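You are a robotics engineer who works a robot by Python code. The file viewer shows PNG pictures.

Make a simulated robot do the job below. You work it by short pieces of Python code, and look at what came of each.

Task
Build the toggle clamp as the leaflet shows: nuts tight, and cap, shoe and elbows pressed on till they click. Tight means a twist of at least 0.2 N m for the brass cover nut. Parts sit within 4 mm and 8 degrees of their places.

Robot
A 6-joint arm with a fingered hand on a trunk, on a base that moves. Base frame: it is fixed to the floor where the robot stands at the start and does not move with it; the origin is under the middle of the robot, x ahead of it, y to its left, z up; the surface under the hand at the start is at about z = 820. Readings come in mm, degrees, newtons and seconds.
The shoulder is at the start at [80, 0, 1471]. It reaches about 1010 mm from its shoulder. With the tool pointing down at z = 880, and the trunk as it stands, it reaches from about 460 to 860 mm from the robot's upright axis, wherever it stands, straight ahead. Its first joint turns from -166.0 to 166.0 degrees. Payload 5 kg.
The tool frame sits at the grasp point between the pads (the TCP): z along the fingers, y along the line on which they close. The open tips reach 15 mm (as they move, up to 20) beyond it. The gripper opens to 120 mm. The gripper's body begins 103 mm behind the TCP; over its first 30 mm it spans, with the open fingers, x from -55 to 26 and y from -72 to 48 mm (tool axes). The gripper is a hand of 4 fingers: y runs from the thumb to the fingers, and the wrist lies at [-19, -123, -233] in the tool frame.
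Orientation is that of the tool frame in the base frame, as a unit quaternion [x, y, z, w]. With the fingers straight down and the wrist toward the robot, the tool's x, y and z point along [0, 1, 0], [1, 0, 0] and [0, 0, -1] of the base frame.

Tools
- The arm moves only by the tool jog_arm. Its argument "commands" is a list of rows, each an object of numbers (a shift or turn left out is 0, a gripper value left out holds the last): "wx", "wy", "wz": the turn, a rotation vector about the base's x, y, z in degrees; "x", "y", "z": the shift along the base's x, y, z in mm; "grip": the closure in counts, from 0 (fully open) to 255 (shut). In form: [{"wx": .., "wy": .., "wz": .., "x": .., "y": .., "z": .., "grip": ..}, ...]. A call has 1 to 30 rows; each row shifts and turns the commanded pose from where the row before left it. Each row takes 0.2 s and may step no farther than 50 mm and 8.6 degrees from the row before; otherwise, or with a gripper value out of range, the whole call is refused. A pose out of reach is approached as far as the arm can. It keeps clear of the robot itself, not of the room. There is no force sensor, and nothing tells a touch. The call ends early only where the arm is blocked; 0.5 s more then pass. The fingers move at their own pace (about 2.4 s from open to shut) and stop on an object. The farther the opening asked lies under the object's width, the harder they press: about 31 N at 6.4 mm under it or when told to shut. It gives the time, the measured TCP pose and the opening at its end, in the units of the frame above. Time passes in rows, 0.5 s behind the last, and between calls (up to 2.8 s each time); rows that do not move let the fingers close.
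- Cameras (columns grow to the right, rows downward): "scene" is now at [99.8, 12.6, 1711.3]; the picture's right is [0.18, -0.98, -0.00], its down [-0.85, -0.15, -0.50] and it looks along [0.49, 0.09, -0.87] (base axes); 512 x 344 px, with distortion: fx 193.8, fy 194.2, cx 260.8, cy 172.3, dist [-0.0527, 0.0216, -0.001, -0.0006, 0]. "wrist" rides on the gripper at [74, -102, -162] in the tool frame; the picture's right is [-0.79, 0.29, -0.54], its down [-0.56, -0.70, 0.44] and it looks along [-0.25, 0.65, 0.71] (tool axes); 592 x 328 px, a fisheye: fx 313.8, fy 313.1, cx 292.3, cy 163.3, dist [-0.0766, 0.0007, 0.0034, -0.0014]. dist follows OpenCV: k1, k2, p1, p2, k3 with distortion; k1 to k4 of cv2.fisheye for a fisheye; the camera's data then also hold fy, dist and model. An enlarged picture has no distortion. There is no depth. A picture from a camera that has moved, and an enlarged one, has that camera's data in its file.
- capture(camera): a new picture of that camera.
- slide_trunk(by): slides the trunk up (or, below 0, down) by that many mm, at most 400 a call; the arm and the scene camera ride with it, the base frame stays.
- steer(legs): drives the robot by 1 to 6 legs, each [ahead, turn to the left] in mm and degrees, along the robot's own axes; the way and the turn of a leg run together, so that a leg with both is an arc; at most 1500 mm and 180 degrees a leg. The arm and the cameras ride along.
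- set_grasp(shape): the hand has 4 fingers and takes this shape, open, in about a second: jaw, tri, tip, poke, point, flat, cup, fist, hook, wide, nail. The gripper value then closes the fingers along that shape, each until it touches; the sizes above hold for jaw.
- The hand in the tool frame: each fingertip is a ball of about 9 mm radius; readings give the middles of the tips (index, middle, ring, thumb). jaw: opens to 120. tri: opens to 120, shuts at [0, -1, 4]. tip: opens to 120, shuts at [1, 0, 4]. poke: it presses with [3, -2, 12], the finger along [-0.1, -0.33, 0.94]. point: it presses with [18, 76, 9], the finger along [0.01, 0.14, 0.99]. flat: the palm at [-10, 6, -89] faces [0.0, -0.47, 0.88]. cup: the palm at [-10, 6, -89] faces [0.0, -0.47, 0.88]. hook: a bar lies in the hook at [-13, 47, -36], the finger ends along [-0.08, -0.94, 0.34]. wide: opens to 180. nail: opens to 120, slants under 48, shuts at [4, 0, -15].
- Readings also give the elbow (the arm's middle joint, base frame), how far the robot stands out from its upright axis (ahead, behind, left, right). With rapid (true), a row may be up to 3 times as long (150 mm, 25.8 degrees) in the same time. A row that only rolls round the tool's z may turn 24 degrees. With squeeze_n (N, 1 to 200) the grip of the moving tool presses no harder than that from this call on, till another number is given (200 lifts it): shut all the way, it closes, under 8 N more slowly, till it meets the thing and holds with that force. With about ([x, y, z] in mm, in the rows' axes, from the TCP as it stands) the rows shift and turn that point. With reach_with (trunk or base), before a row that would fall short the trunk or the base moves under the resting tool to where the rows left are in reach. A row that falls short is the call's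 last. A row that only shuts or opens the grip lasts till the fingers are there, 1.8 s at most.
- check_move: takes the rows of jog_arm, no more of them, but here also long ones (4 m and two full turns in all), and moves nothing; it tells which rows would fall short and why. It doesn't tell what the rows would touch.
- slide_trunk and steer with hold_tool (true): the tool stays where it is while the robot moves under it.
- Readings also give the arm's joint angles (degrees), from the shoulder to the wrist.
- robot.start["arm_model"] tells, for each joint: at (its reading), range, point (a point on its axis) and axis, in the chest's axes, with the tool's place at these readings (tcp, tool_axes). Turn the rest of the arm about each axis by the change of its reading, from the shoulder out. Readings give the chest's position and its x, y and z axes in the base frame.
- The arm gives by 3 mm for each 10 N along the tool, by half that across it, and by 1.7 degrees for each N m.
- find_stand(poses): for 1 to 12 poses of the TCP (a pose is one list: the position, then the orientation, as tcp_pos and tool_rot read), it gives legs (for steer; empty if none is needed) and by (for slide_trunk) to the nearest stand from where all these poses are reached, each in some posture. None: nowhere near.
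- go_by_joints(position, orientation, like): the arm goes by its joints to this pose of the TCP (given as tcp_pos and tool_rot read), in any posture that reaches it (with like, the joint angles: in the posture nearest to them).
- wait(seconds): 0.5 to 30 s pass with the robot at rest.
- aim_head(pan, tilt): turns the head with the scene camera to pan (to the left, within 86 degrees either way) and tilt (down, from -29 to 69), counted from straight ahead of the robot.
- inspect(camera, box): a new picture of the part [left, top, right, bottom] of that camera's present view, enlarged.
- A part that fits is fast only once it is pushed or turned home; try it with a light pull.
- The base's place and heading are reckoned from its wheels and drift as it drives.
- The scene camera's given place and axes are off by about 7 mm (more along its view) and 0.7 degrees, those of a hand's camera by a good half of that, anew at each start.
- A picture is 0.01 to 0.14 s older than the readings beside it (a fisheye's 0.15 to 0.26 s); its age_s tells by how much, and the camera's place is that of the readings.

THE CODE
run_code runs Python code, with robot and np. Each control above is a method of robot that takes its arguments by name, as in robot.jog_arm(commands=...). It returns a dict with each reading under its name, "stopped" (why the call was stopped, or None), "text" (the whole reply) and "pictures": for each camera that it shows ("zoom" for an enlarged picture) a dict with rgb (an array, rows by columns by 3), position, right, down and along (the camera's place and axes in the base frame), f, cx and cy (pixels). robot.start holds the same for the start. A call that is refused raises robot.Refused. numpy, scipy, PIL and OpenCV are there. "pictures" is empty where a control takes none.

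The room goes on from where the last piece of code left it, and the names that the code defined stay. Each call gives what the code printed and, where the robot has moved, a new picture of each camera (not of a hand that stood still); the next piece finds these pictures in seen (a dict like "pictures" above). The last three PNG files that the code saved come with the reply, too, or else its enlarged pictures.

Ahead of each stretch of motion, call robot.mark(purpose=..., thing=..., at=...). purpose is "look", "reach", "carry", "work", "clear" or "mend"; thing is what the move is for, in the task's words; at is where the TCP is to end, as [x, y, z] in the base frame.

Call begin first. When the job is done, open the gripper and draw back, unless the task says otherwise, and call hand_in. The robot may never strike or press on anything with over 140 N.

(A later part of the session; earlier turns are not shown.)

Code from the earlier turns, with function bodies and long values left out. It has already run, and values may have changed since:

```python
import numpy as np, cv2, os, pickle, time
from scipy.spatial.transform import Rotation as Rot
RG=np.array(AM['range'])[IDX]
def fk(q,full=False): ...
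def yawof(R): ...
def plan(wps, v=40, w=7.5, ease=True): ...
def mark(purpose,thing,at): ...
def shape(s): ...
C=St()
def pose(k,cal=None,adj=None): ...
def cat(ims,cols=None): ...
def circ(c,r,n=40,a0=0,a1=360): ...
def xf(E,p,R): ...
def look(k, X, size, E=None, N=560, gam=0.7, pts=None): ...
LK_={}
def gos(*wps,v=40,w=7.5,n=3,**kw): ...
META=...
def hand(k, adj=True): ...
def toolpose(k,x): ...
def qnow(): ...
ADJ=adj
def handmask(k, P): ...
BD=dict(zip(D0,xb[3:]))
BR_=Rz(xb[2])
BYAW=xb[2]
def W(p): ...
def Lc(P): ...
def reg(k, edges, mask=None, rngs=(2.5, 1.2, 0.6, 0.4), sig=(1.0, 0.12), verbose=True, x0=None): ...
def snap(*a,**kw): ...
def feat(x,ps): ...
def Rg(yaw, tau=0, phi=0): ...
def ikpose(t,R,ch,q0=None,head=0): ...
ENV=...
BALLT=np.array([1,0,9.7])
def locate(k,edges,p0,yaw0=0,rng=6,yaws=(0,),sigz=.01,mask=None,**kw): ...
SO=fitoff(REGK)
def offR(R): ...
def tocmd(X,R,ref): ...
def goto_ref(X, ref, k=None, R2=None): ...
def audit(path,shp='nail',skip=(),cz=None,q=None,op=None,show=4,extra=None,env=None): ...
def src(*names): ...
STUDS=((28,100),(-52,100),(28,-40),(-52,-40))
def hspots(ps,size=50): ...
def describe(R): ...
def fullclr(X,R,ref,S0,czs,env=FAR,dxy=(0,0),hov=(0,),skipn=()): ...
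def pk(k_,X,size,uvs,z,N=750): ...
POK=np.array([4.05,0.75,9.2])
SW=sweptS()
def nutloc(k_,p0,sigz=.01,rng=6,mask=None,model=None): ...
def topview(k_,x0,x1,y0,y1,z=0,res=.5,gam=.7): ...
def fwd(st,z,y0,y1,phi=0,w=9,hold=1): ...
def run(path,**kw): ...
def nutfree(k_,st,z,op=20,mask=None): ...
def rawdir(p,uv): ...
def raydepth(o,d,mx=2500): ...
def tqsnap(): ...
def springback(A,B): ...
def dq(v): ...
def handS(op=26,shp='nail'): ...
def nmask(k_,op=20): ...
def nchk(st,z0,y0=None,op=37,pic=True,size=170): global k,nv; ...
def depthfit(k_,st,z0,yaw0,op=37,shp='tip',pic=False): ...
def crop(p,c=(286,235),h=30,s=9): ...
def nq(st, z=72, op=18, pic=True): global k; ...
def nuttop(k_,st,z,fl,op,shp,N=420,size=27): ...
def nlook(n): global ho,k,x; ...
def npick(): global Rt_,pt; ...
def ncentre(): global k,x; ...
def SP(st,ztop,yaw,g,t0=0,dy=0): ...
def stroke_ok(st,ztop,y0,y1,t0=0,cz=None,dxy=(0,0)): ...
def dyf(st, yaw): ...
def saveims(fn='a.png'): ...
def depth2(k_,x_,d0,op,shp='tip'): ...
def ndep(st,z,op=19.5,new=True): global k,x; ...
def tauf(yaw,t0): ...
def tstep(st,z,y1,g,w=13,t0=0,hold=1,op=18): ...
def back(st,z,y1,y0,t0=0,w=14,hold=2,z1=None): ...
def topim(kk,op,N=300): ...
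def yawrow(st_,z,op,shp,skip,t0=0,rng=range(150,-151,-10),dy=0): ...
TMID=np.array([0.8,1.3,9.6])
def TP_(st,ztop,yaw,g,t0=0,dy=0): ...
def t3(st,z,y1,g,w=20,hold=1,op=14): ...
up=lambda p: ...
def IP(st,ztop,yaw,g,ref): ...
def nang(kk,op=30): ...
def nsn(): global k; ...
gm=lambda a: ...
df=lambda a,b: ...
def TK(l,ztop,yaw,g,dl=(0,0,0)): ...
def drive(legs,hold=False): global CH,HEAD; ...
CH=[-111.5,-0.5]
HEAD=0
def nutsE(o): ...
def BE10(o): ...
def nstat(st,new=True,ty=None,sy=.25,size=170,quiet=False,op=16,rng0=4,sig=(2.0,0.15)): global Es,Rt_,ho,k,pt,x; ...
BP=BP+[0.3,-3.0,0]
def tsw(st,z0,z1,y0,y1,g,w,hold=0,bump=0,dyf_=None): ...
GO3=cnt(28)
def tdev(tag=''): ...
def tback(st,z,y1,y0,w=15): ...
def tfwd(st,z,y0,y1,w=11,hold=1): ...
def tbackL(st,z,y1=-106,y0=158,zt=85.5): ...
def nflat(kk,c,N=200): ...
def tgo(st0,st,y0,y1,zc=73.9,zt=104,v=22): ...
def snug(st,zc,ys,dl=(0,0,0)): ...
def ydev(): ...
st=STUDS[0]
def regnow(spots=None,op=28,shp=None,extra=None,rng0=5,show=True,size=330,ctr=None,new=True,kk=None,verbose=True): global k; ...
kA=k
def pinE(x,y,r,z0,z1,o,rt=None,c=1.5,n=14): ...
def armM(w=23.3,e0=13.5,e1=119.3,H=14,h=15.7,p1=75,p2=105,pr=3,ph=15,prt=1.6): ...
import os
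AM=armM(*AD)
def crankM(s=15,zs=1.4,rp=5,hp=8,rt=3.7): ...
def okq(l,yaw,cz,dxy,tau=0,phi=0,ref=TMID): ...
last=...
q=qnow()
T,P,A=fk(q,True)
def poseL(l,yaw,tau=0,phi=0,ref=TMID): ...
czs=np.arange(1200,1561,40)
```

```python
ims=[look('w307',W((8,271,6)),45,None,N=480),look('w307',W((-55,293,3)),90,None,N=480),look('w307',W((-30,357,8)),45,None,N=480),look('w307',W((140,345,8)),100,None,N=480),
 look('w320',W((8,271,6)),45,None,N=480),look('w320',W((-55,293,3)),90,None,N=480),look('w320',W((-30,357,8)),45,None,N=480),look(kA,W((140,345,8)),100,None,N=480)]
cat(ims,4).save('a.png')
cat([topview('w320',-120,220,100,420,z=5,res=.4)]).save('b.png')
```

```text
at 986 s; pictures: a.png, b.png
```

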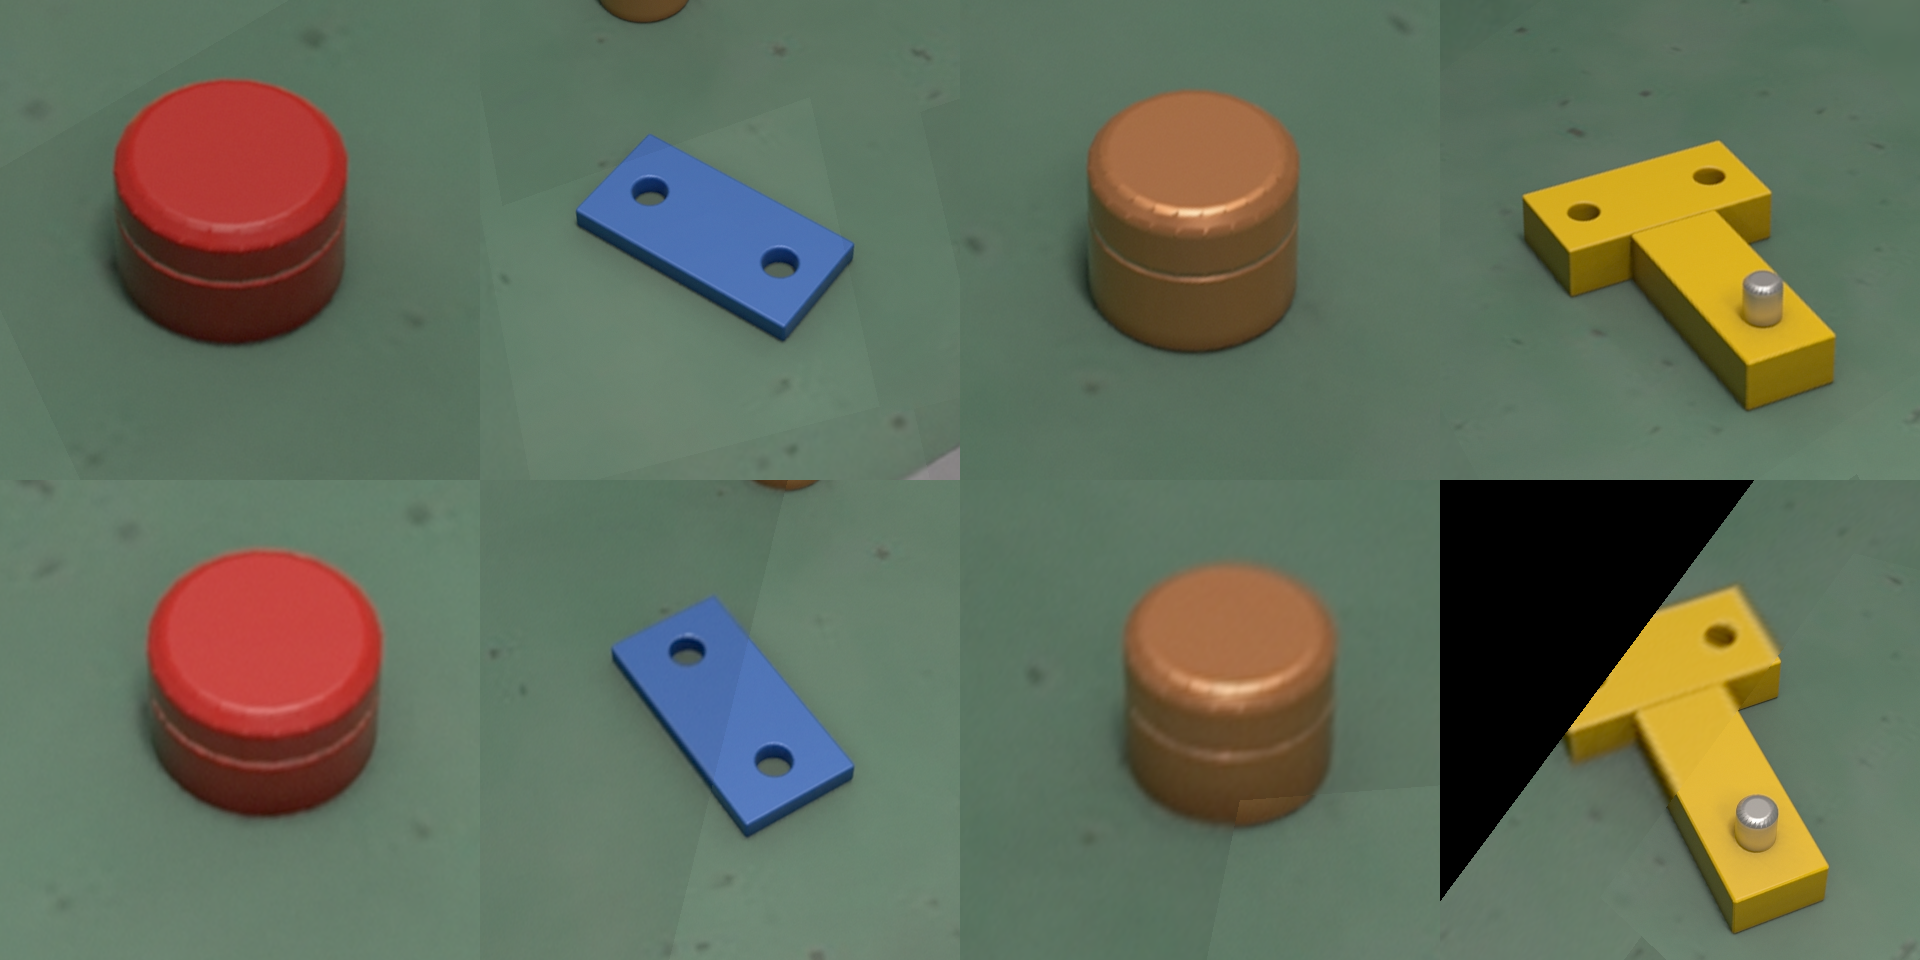

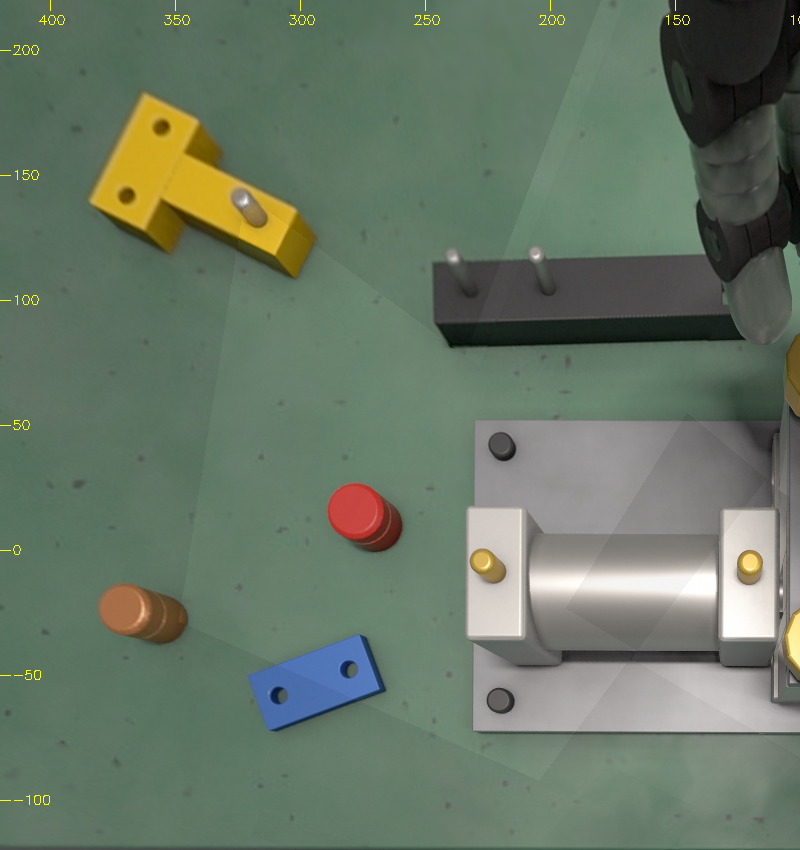

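```python
ims=[]
for box in ([235,40,335,130],[300,60,400,150],[345,20,445,110],[400,0,500,90]):
    r_=robot.inspect(camera='wrist',box=box); ims.append(r_['pictures']['zoom']['rgb'])
cat(ims,2).save('c.png')
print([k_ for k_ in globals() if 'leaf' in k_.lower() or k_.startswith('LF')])
print([f for f in os.listdir('.') if not f[0].isdigit()][:80])
```

```text
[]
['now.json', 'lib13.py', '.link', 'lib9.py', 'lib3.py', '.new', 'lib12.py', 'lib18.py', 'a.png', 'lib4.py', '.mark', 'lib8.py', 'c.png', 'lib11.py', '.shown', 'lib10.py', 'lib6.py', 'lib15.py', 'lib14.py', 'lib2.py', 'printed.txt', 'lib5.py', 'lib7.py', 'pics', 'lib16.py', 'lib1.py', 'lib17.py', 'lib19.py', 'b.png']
at 986 s; pictures: c.png
```

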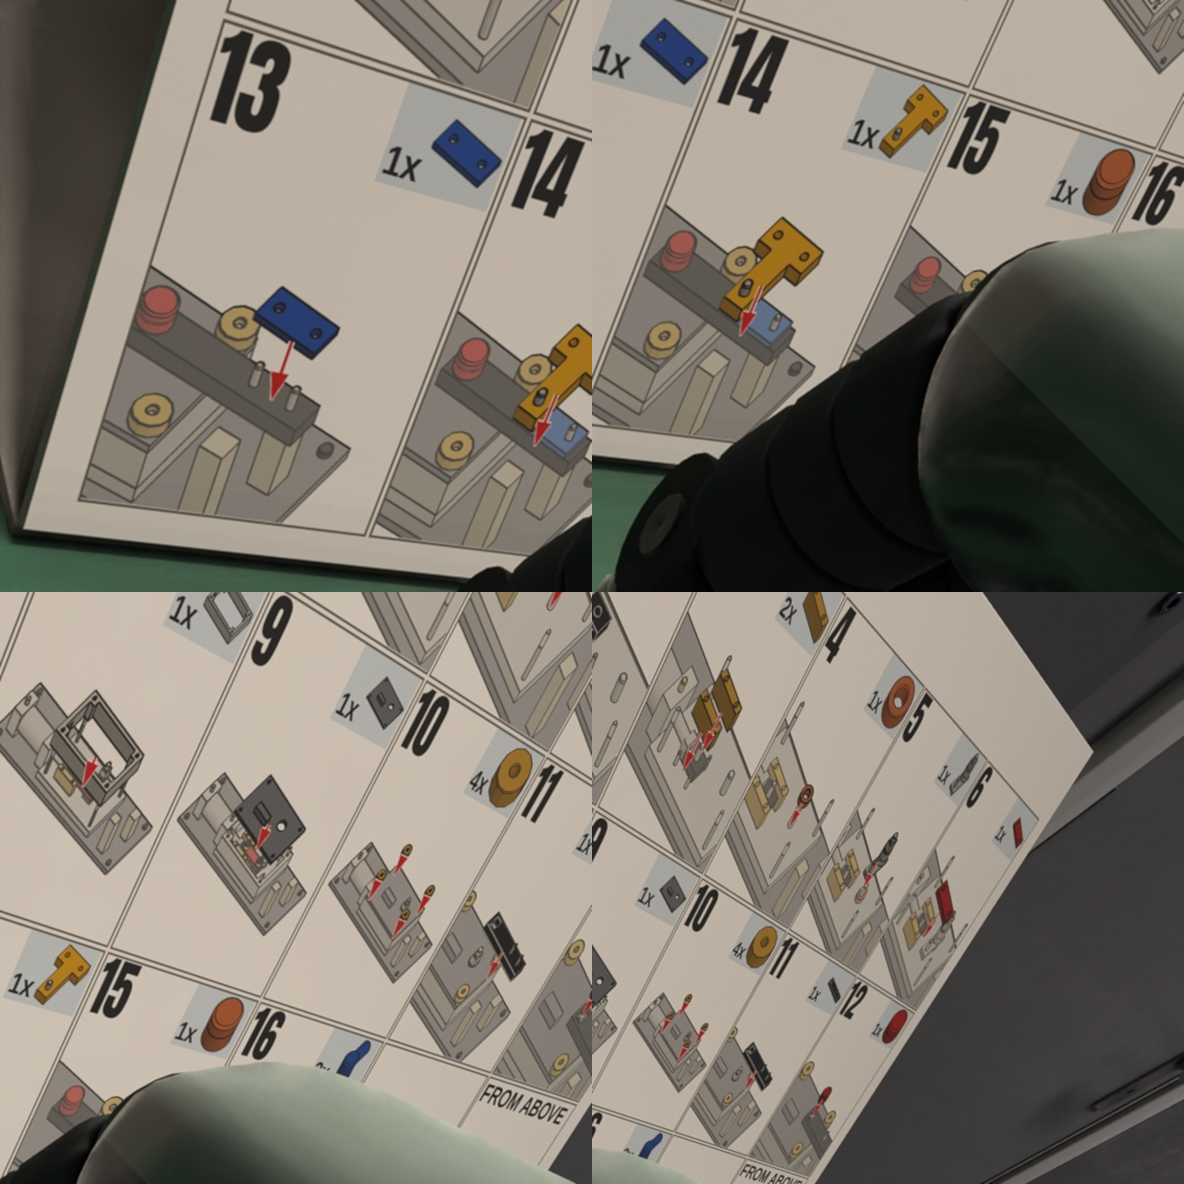

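```python
def HP(l,yaw,ref=(0,0,9.5),g=None,tau=0,phi=0):
    R=Rg(yaw+BYAW,tau,phi); return tocmd(W(l),R,np.array(ref,float)),R,(C.g if g is None else g)
rel=[TP_(st,80,-40,GO3),TP_(st,89,-39,GO3),TP_(st,100,-35,GO3)]
sv=(C.p.copy(),C.R.copy(),C.g); C.p,C.R,C.g=rel[-1]
pa=rel+plan([HP((18,125,125),0),HP((-12,182,135),92)],22,8); C.p,C.R,C.g=sv
audit(pa,'tri',skip=('nutFL',),show=6)
print(fullclr(W((-12,182,135)),Rg(92+BYAW),np.array([0,0,9.5]),SW,(1551,),env=ENV))
print(fullclr(W((98,177,135)),Rg(92+BYAW),np.array([0,0,9.5]),SW,(1551,),env=ENV,dxy=(110,0)))
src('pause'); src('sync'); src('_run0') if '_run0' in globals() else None
```

```text
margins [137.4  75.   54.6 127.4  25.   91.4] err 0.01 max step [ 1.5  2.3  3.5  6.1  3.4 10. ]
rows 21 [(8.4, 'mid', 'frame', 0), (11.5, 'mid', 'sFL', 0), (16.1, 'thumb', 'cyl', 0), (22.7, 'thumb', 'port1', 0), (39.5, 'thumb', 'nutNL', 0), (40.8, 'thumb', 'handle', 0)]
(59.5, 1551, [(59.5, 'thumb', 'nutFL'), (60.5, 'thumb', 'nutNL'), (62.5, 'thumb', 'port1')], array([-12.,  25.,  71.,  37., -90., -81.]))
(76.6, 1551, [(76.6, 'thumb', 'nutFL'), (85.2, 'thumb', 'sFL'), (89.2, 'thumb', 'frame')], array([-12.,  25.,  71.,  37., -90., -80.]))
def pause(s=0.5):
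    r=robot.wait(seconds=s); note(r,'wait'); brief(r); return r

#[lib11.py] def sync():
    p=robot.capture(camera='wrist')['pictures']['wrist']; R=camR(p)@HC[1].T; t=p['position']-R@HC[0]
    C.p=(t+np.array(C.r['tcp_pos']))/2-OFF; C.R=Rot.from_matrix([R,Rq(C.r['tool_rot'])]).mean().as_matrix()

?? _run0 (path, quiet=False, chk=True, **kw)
at 986 s; pictures: none, as the robot has not moved
```

```python
mark('reach','black arm',W((98,177,11)))
r=run(pa)
shape('wide'); SHP='wide'
r=drive([[110,0]])
print(C.r['fingertips'],C.r['opening'],Lc(C.p),describe(C.R))
```

```text
t 990.7 tcp [473.0, 236.8, 958.7] yaw 95.0 dev [-0.9 -1.  -1.6] [-0.25  0.56  0.23] open 27.8 elb [171.7, 43.0, 1199.1] q [-12  25  71  36 -90 -80] stop None
wide 172.8 [[8.4, 95.9, -16.9], [-13.9, 96.9, -17.2], [-34.9, 91.6, -17.8], [-1.6, -98.8, -16.8]]
t 993.5 tcp [580.6, 233.9, 960.2] yaw 94.8 dev [-0.3 -2.  -0.1] [-0.13  0.34  0.1 ] open 179.9 elb [278.5, 43.5, 1195.5] q [-12  25  71  36 -90 -80] stop None
[-110.8   -0.8   -0.1] [-4.2 -1.7 -0.2] [-4.7, -1.1, 1550.6] -0.16615729479470026 dev before [-0.98 -1.08 -1.75]
[[7.3, 98.9, -18.7], [-14.8, 98.4, -17.6], [-35.9, 98.9, -23.4], [-0.4, -99.3, -18.9]] 179.9 [ 96.7  174.25 143.94] yaw 91.9 tau 0.0 phi 0.0
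at 994 s; pictures: scene, wrist
```

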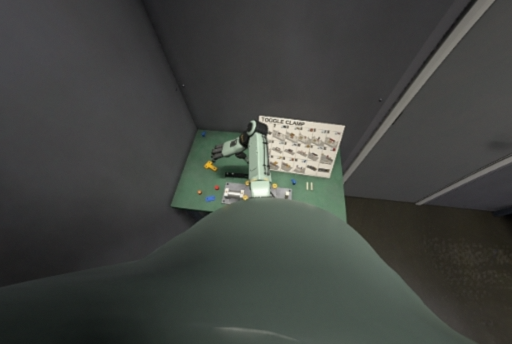

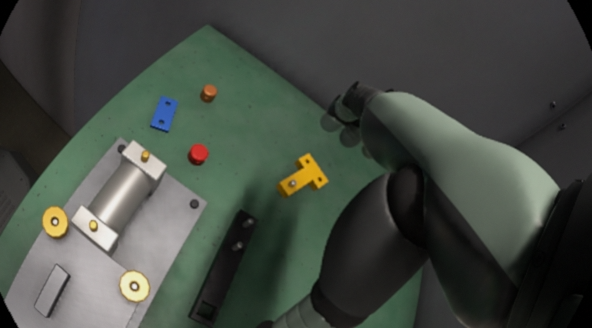

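```python
SPB=[(W((98,177,10)),170),(W((99,124,12)),55),(W((96,215,15)),70),(W((8,271,8)),50),(W((140,345,8)),100),(W((-53,294,3)),80),(W((-30,357,8)),50),(W((-26,218,58)),80),(W((-26,121,58)),80),(W((28,100,62)),60),(W((-52,100,62)),60),(W((-25,52,62)),90),(W((-12,70,56)),180),(W((-12,200,8)),170)]
k=snap(SPB,wide=True); kB=k
E=reg(k,BE10,mask=lambda k_,P: np.ones(len(P),bool),rngs=(6,3,1.5,.8,.5,.3),sig=(4,0.2))
xA,xt,EA=locate(k,AM,W((99.5,124.1,14)),BYAW+182,rng=3,sigz=1.5,mask=lambda k_,P: np.ones(len(P),bool))
cat([look(k,W((20,170,30)),330,E+EA,N=1100)]).save('a.png')
print(hand(k,False)[0]-C.p-offR(C.R),hand(k)[0]-C.p-offR(C.R))
```

```text
view w327
x [ 1.72 -4.33  1.8   1.14 -0.17 -0.02] sd [0.49 0.33 0.11 0.07 0.11 0.03]
  w327 364/684 med 0.09
x [589.02 187.27 830.02 184.73  -0.     0.  ] sd [0.05 0.04 0.11 0.03 0.   0.  ]
  w327 299/348 med 0.09
  local [102.42 125.33  13.61] yaw 181.92 tool [ -3.14 -49.77 133.42]
[ 1.15 -0.88 -0.79] [ 3.38 -1.97  3.34]
at 994 s; pictures: a.png
```

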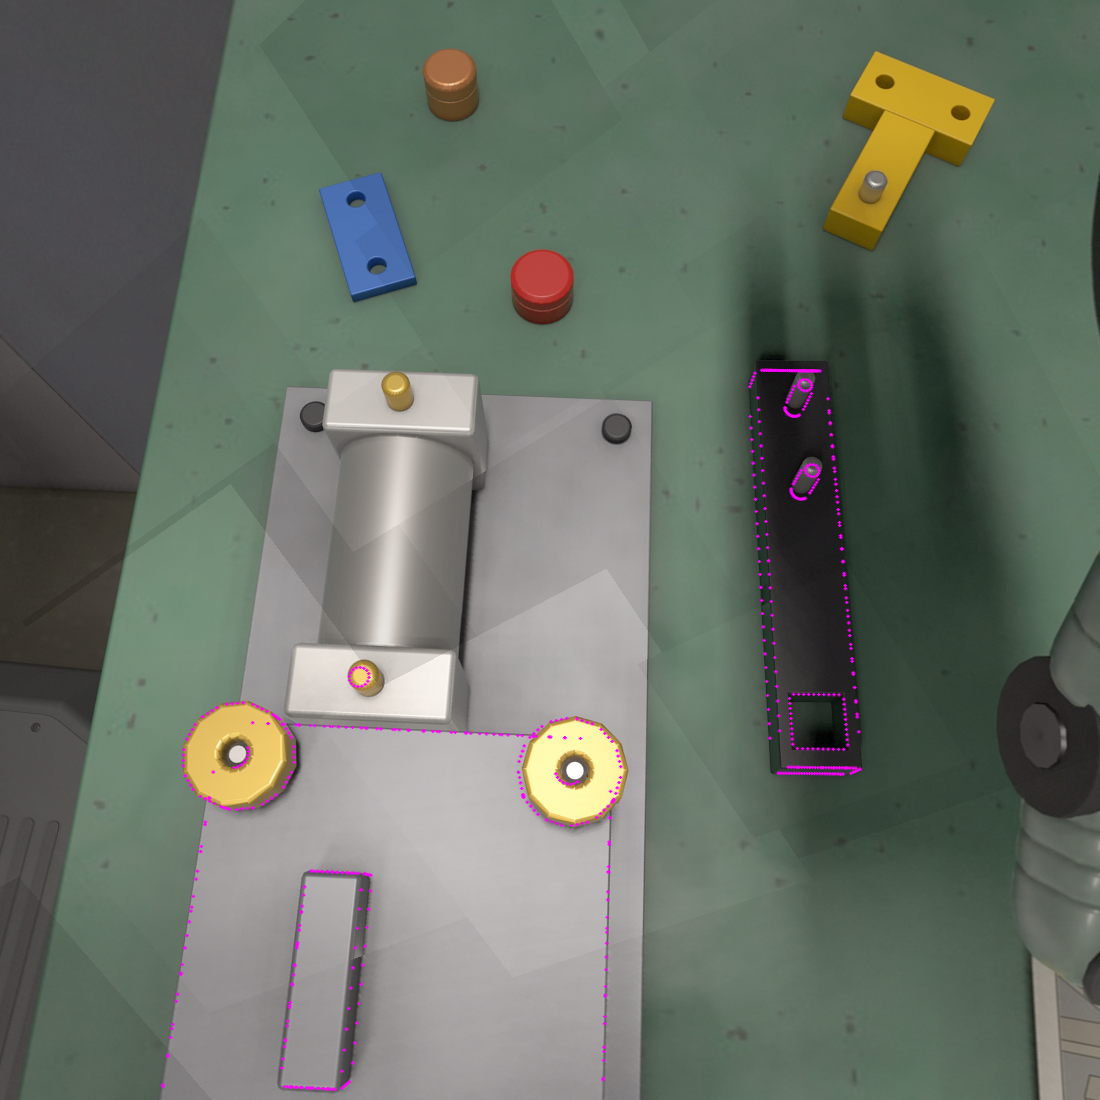

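```python
ALL=lambda k_,P: np.ones(len(P),bool)
ADJ.pop(k,None)
for c in STUDS[:2]:
    x_,xt,E=nutloc(k,W((*c,71.7)),rng=8,sigz=3,mask=ALL); print(c,Lc(x_[:3]))
xA,xt,EA=locate(k,AM,W((99.5,124.1,14)),BYAW+182,rng=8,sigz=3,mask=ALL)
print(np.round(pk(k,W((-26,121,63)),40,[(375,375)],63),1))
cat([look(k,W((-26,121.55,63)),60,xf([circ([-26,121.55,63],3,20)],BP,BR_),N=600),look(k,W((98,177,14)),150,EA,N=600,gam=.4)]).save('a.png')
```

```text
(28, 100) [26.53 99.39 66.81]
(-52, 100) [-52.99  99.29  73.49]
x [584.86 184.91 832.23 184.62  -0.     0.  ] sd [0.05 0.04 0.11 0.03 0.   0.  ]
  w327 347/348 med 0.10
  local [ 98.15 123.17  15.82] yaw 181.81 tool [ -1.49 -50.43 128.05]
[[-26. 121.  63.]]
at 994 s; pictures: a.png
```

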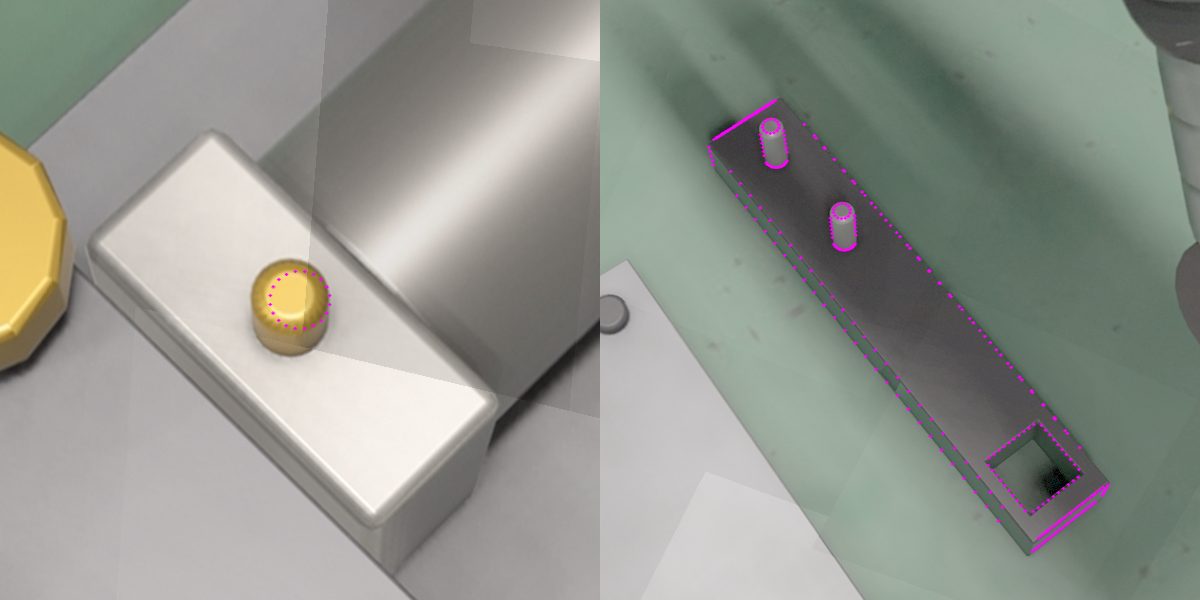

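```python
E=reg(k,BE10,mask=ALL,rngs=(1,.6,.4,.3),sig=(2,0.15),x0=np.array([1.1,.7,-1,0,0,0]))
xA,xt,EA=locate(k,AM,W((99.5,124.1,14)),BYAW+182,rng=3,sigz=1.5,mask=ALL)
print(BD)
for c in STUDS[:2]: print(c,nflat(k,c)[0])
print('port2',np.round(pk(k,W((-26,218,63)),60,[(375,375)],63),1))
cat([look(k,W((-26,218,58)),130,None,N=750),look('w320',W((-26,218,58)),130,None,N=750)]).save('a.png')
```

```text
x [ 0.7   0.54 -1.01  0.06 -0.13  0.06] sd [0.44 0.28 0.12 0.06 0.1  0.02]
  w327 360/684 med 0.08
x [586.14 185.83 831.61 184.7   -0.     0.  ] sd [0.05 0.04 0.1  0.03 0.   0.  ]
  w327 346/348 med 0.09
  local [ 99.47 124.02  15.2 ] yaw 181.88 tool [ -1.49 -50.46 127.87]
{'zp': np.float64(19.702692848473294), 'zs': np.float64(69.16557662660337), 'rst': np.float64(1.988670916204665), 'rs': np.float64(2.915508661817138), 'dy': np.float64(-0.058768436061872646), 'rd': np.float64(2.4383747597028886), 'rdt': np.float64(1.3415588558066265), 'zd': np.float64(33.27573739776014), 'rp': np.float64(4.910148467716914), 'rpt': 3.3, 'zv': 44.1, 'yp': np.float64(52.885625172005184), 'rq': np.float64(3.906132919240082), 'rqt': 2.5, 'zq': 50.2, 'x0': np.float64(-61.60255772135205), 'x1': np.float64(37.673265162634536), 'y0': np.float64(-49.63980415622499), 'y1': np.float64(111.60314067643563), 'yo': 121.55, 'zo': 63, 'rot': 2.5}
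(28, 100) 15.196377943590438
(-52, 100) 6.535250264158421
port2 [[-25.9 218.   63. ]]
at 994 s; pictures: a.png
```

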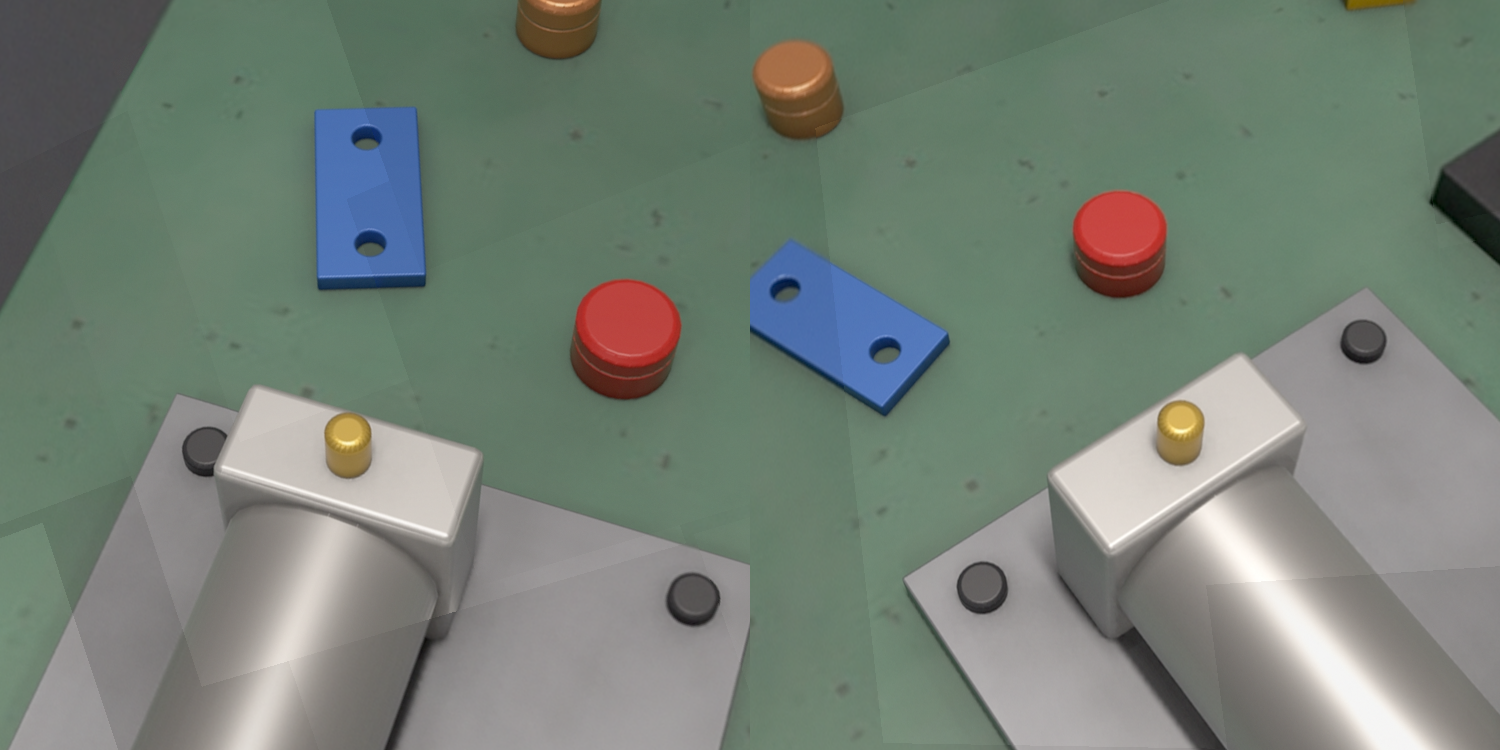

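```python
cA=feat(xA,[[0,-52.97,0]])[0]; yA=xA[3]-BYAW-90; print(cA,yA)
REFW=np.array([-2.9,1.3,4.0])
GW=round(255*(1-150/180))
p,R,_=HP((cA[0],cA[1],42),yA,REFW)
r=gos((p,R,GW),v=25)
print(C.r['fingertips'],C.r['opening'])
k=snap([(W((98,177,10)),170),(W((99,118,16)),70),(W((95,240,20)),80)],wide=True)
x,xt,EA=locate(k,AM,xA[:3],xA[3],rng=4,sigz=2,mask=ALL)
t,Rh=hand(k); tips=[t+Rh@(np.array(f_)+[0.9,1.3,5.3]) for f_ in C.r['fingertips']]
print(np.round([Lc(v) for v in tips],1))
cat([look(k,W((99,112,25)),100,EA,N=700,gam=.5,pts=tips),look(k,W((95,245,30)),110,EA,N=700,gam=.5,pts=tips)]).save('a.png')
```

```text
[ 97.73 176.97  15.2 ] 91.8821916036834
t 995.7 tcp [580.0, 233.8, 861.1] yaw 94.8 dev [-1.  -2.8 -0.7] [-0.13  0.34  0.12] open 149.9 elb [294.8, 45.3, 1205.8] q [-12  28  49  38 -76 -92] stop None
[[6.9, 83.3, -5.5], [-13.9, 84.2, -5.0], [-35.0, 85.0, -7.9], [-0.2, -85.3, -6.7]] 149.9
view w328
x [585.54 184.02 831.3  184.75  -0.     0.  ] sd [0.05 0.04 0.07 0.04 0.   0.  ]
  w328 337/348 med 0.09
  local [ 98.78 122.25  14.89] yaw 181.94 tool [ -2.22 -50.63  30.56]
[[ 84.5 257.2  45.3]
 [105.3 258.8  44.6]
 [126.3 260.3  47.4]
 [ 97.2  88.9  47. ]]
at 996 s; pictures: scene, wrist, a.png
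```

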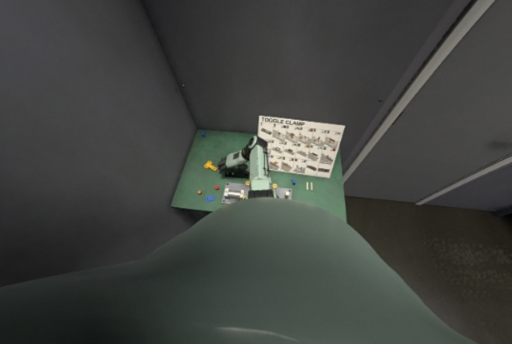

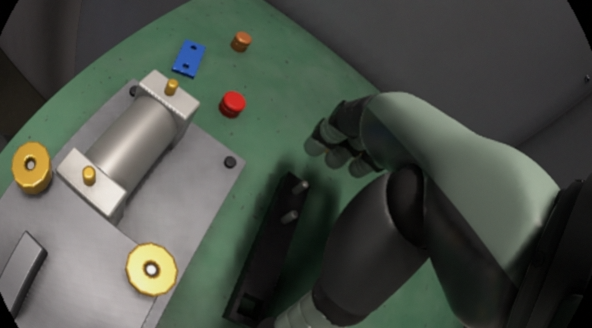

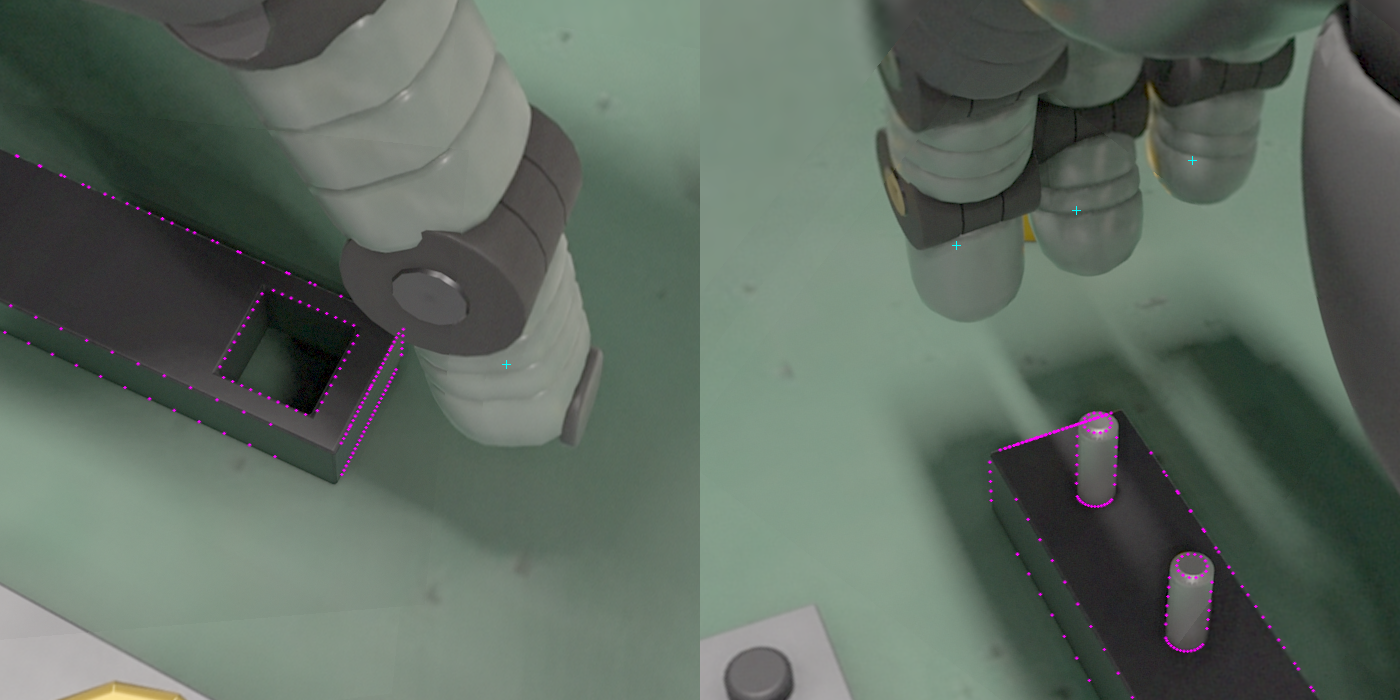

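```python
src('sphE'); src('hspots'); print(BALLT,TMID,POK,SO)
k2=snap([(tp,40) for tp in tips],wide=False)
t,Rh=hand(k2)
cat([look(k2,tp,40,None,N=420,gam=.6,pts=[tp]) for tp in tips]).save('a.png')
o=Rh.T@(pose(k2)[0]-t); print(o)
```

```text
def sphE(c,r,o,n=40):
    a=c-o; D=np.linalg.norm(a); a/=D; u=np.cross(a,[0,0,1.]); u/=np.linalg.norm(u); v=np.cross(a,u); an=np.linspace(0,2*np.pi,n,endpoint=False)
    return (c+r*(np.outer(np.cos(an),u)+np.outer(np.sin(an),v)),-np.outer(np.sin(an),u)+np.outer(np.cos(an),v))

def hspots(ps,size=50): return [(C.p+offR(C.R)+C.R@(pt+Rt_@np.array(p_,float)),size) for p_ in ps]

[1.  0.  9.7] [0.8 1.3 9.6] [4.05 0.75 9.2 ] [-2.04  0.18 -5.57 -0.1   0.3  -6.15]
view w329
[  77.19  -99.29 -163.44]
at 996 s; pictures: a.png
```

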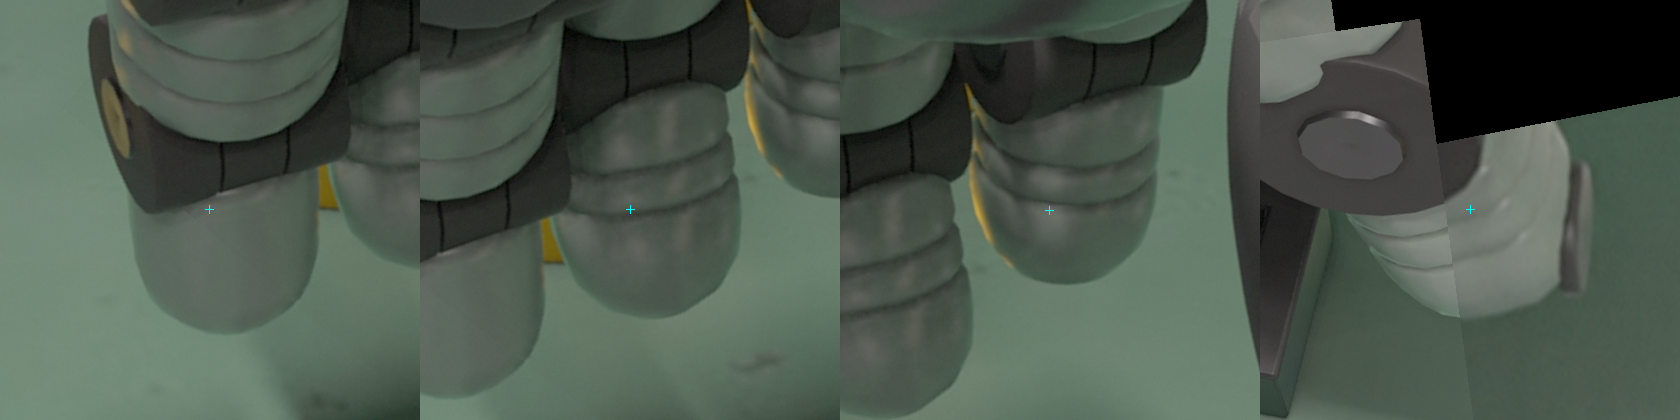

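```python
REFA=np.array([-3.7,0.3,4.8]); GW=round(255*(1-143/180))
Xc=W(feat(x,[[0,-52.97,0]])[0]); R2=Rg(yawof(C.R),0,0.7)
p,R=goto_ref(Xc,REFA,'w328',R2)
r=gos((p+[0,0,9],R,GW),(p+[0,0,1.0],R,GW),v=9)
print(C.r['fingertips'],C.r['opening'])
def tipsW(k_,off=(0,0.3,6.15)):
    t,Rh=hand(k_); return [t+Rh@(np.array(f_)+off) for f_ in C.r['fingertips']]
k=snap([(W((98,177,10)),170),(W((99,115,12)),60),(W((95,245,12)),70)],wide=True)
ho=handmask
x,xt,EA=locate(k,AM,x[:3],x[3],rng=3,sigz=2,mask=ALL); tips=tipsW(k)
print(np.round([Lc(v) for v in tips],1), feat(x,[[0,13.7,0],[0,-119.65,0]]))
cat([look(k,W((99,110,12)),70,EA,N=700,gam=.5,pts=tips),look(k,W((95,245,12)),80,EA,N=700,gam=.5,pts=tips)]).save('a.png')
```

```text
t 997.9 tcp [579.5, 237.9, 837.8] yaw 94.7 dev [ 0.4 -0.5  0.6] [-0.49  0.52  0.01] open 143.1 elb [308.7, 48.7, 1220.4] q [-12  30  40  40 -71 -96] stop None
[[8.4, 80.0, -2.8], [-13.3, 80.6, -2.4], [-34.8, 80.8, -7.2], [-0.4, -81.0, -4.4]] 143.1
view w330
x [587.16 185.58 831.76 184.7   -0.     0.  ] sd [0.05 0.04 0.07 0.03 0.   0.  ]
  w330 309/348 med 0.08
  local [100.48 123.73  15.35] yaw 181.89 tool [ -3.87 -53.14   5.52]
[[ 83.8 256.7  18.2]
 [105.5 258.   17.6]
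 [127.  258.9  22.2]
 [ 98.   96.1  19. ]] [[100.93 110.04  15.35]
 [ 96.53 243.31  15.35]]
at 998 s; pictures: scene, wrist, a.png
```

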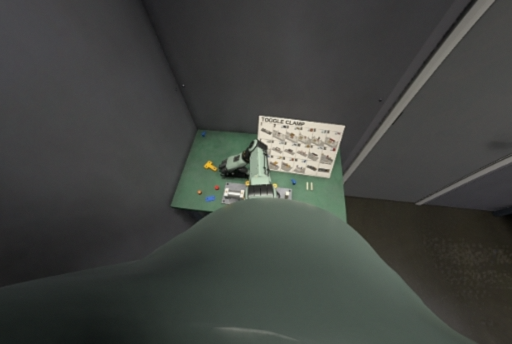

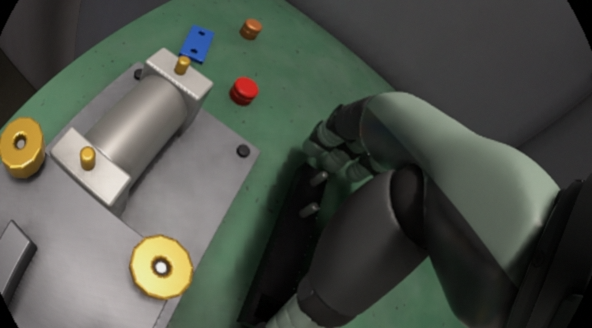

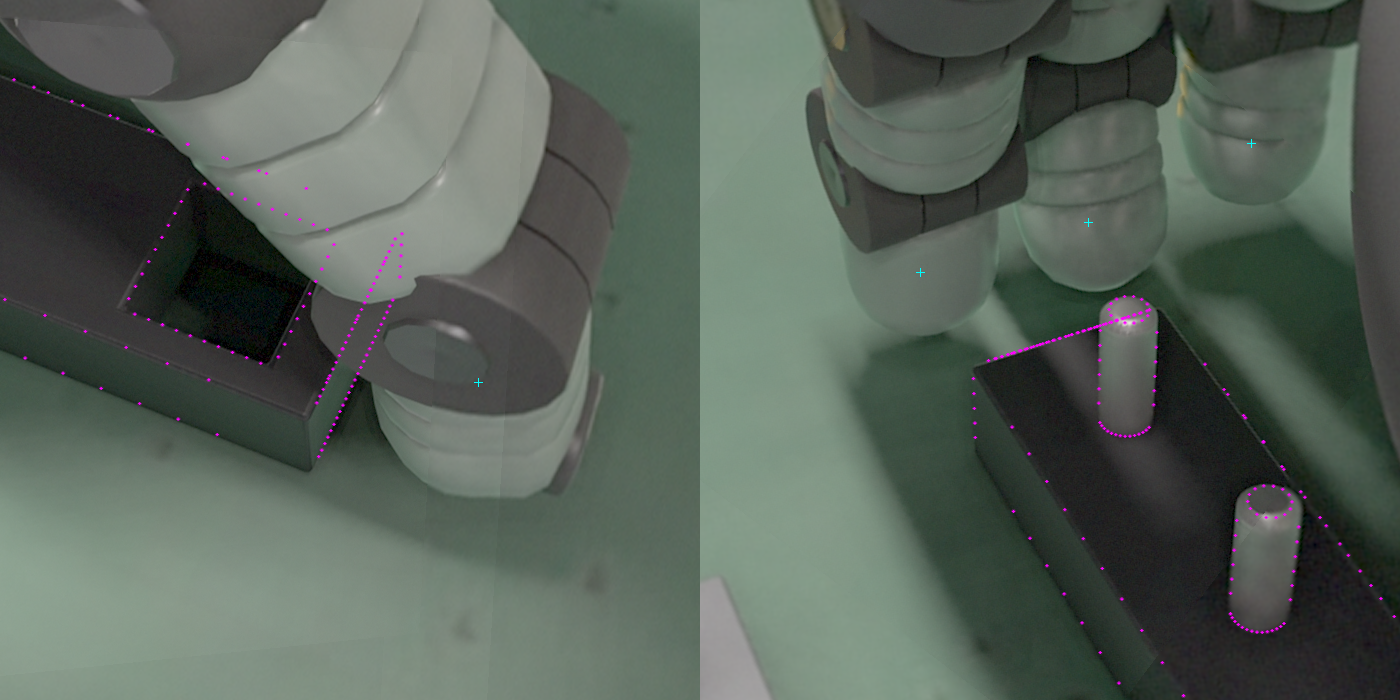

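```python
p=C.p+BR_@np.array([1.3,0,-3.8])
r=run([(p,C.R,GW)]*2)
mark('reach','black arm',p)
GA=round(255*(1-122/180))
r=run([(C.p,C.R,GA),(C.p,C.R,GA)],squeeze_n=12)
print(C.r['fingertips'],C.r['opening'])
k=snap([(W((98,177,10)),170),(W((99,115,12)),60),(W((95,245,12)),70)],wide=True)
x,xt,EA=locate(k,AM,x[:3],x[3],rng=3,sigz=2,mask=ALL); tips=tipsW(k)
print(np.round([Lc(v) for v in tips],1), feat(x,[[0,13.7,0],[0,-119.65,0]]))
cat([look(k,W((99,110,12)),70,EA,N=700,gam=.5,pts=tips),look(k,W((95,245,12)),80,EA,N=700,gam=.5,pts=tips)]).save('a.png')
```

```text
t 998.5 tcp [579.9, 236.9, 833.6] yaw 94.6 dev [-0.5 -1.6  0.2] [-0.38  0.53 -0.11] open 143.1 elb [313.7, 48.4, 1221.8] q [-12  31  38  40 -70 -97] stop None
t 999.8 tcp [580.2, 236.5, 833.9] yaw 94.6 dev [-0.2 -2.   0.5] [-0.72  0.52 -0.11] open 130.8 elb [313.6, 52.3, 1223.0] q [-12  31  38  40 -70 -96] stop None
[[7.6, 75.2, 0.3], [-13.9, 74.6, 2.5], [-34.8, 70.2, -0.3], [0.5, -73.1, 0.4]] 130.8
view w331
x [584.62 183.3  831.84 184.59  -0.     0.  ] sd [0.06 0.06 0.08 0.04 0.   0.  ]
  w331 276/348 med 0.11
  local [ 97.83 121.57  15.43] yaw 181.78 tool [ -0.66 -54.16   1.6 ]
[[ 85.4 250.9  10.7]
 [106.9 251.    8.3]
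 [128.  247.3  10.9]
 [ 97.2 102.9  10.5]] [[ 98.25 107.88  15.43]
 [ 94.12 241.16  15.43]]
at 1000 s; pictures: scene, wrist, a.png
```

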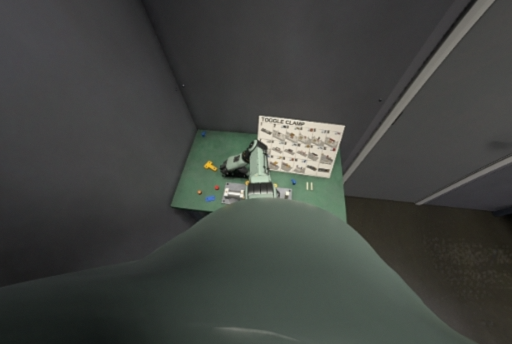

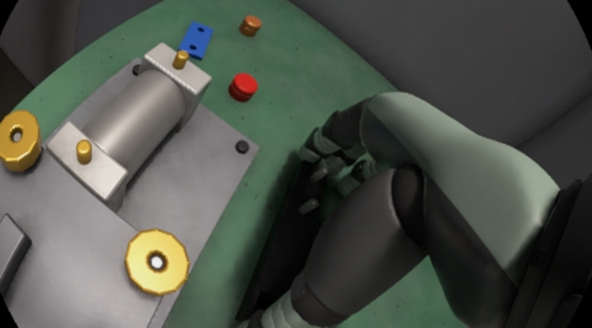

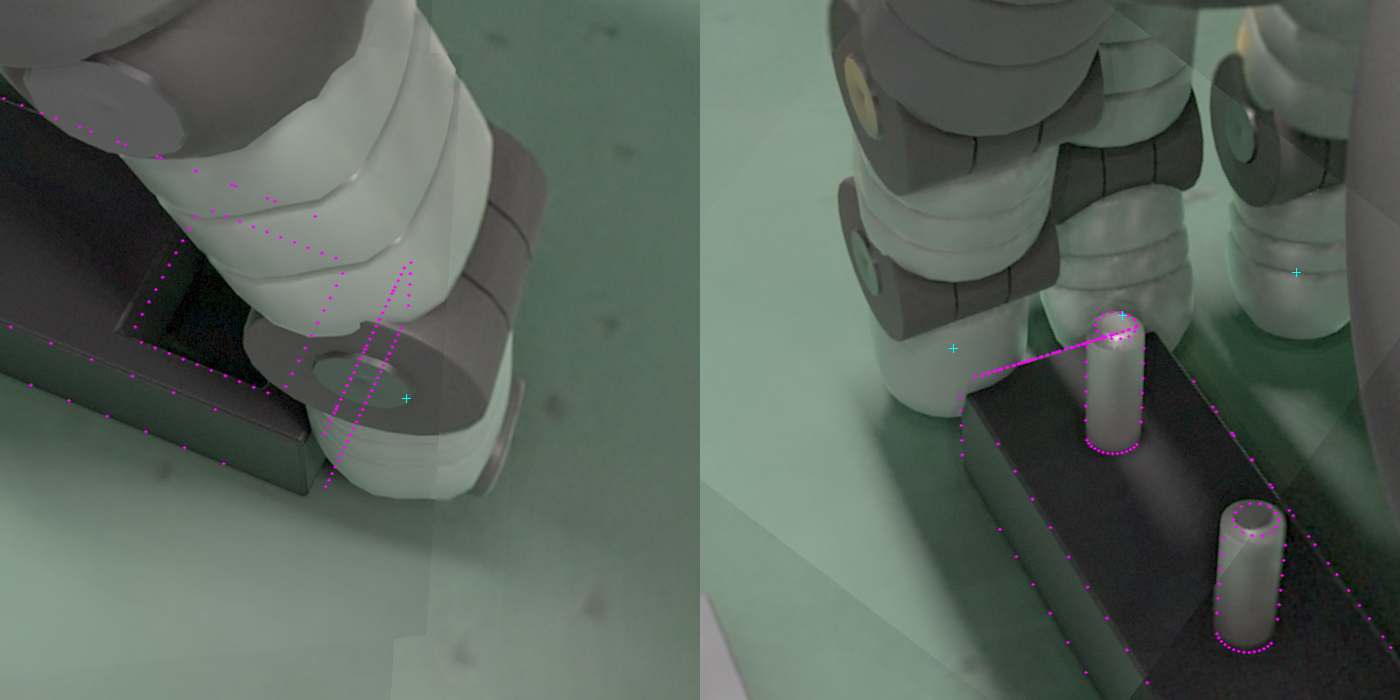

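```python
mark('carry','black arm',W((0,-53,68)))
xT=x.copy(); pt,Rt_=toolpose(k,x)
p0=C.p.copy()
r=run([(p0+[0,0,z],C.R,GA) for z in (3,9,17,27,39,52,64,72,72)])
print(C.r['fingertips'],C.r['opening'])
def aspots(): return hspots([(0,-53,-4)],170)+hspots([(0,3,-4)],60)+hspots([(0,-105,2)],70)+hspots([(0,-55,-4)],70)
k=snap(aspots(),wide=True)
t,Rh=hand(k); X=t+Rh@(pt+Rt_@[0,-53,-4])
cat([look(k,X,170,None,N=1000,gam=.45)]).save('a.png'); LA=LK_[k]
```

```text
t 1001.8 tcp [578.8, 238.1, 906.2] yaw 94.7 dev [-1.6 -0.4  0.8] [-0.49  0.52  0.01] open 130.4 elb [283.3, 43.6, 1203.0] q [-12  26  60  37 -83 -86] stop None
[[7.6, 75.2, 0.3], [-14.5, 75.0, 0.8], [-34.8, 70.2, -0.3], [0.5, -73.1, 0.4]] 130.4
view w332
at 1002 s; pictures: scene, wrist, a.png
```

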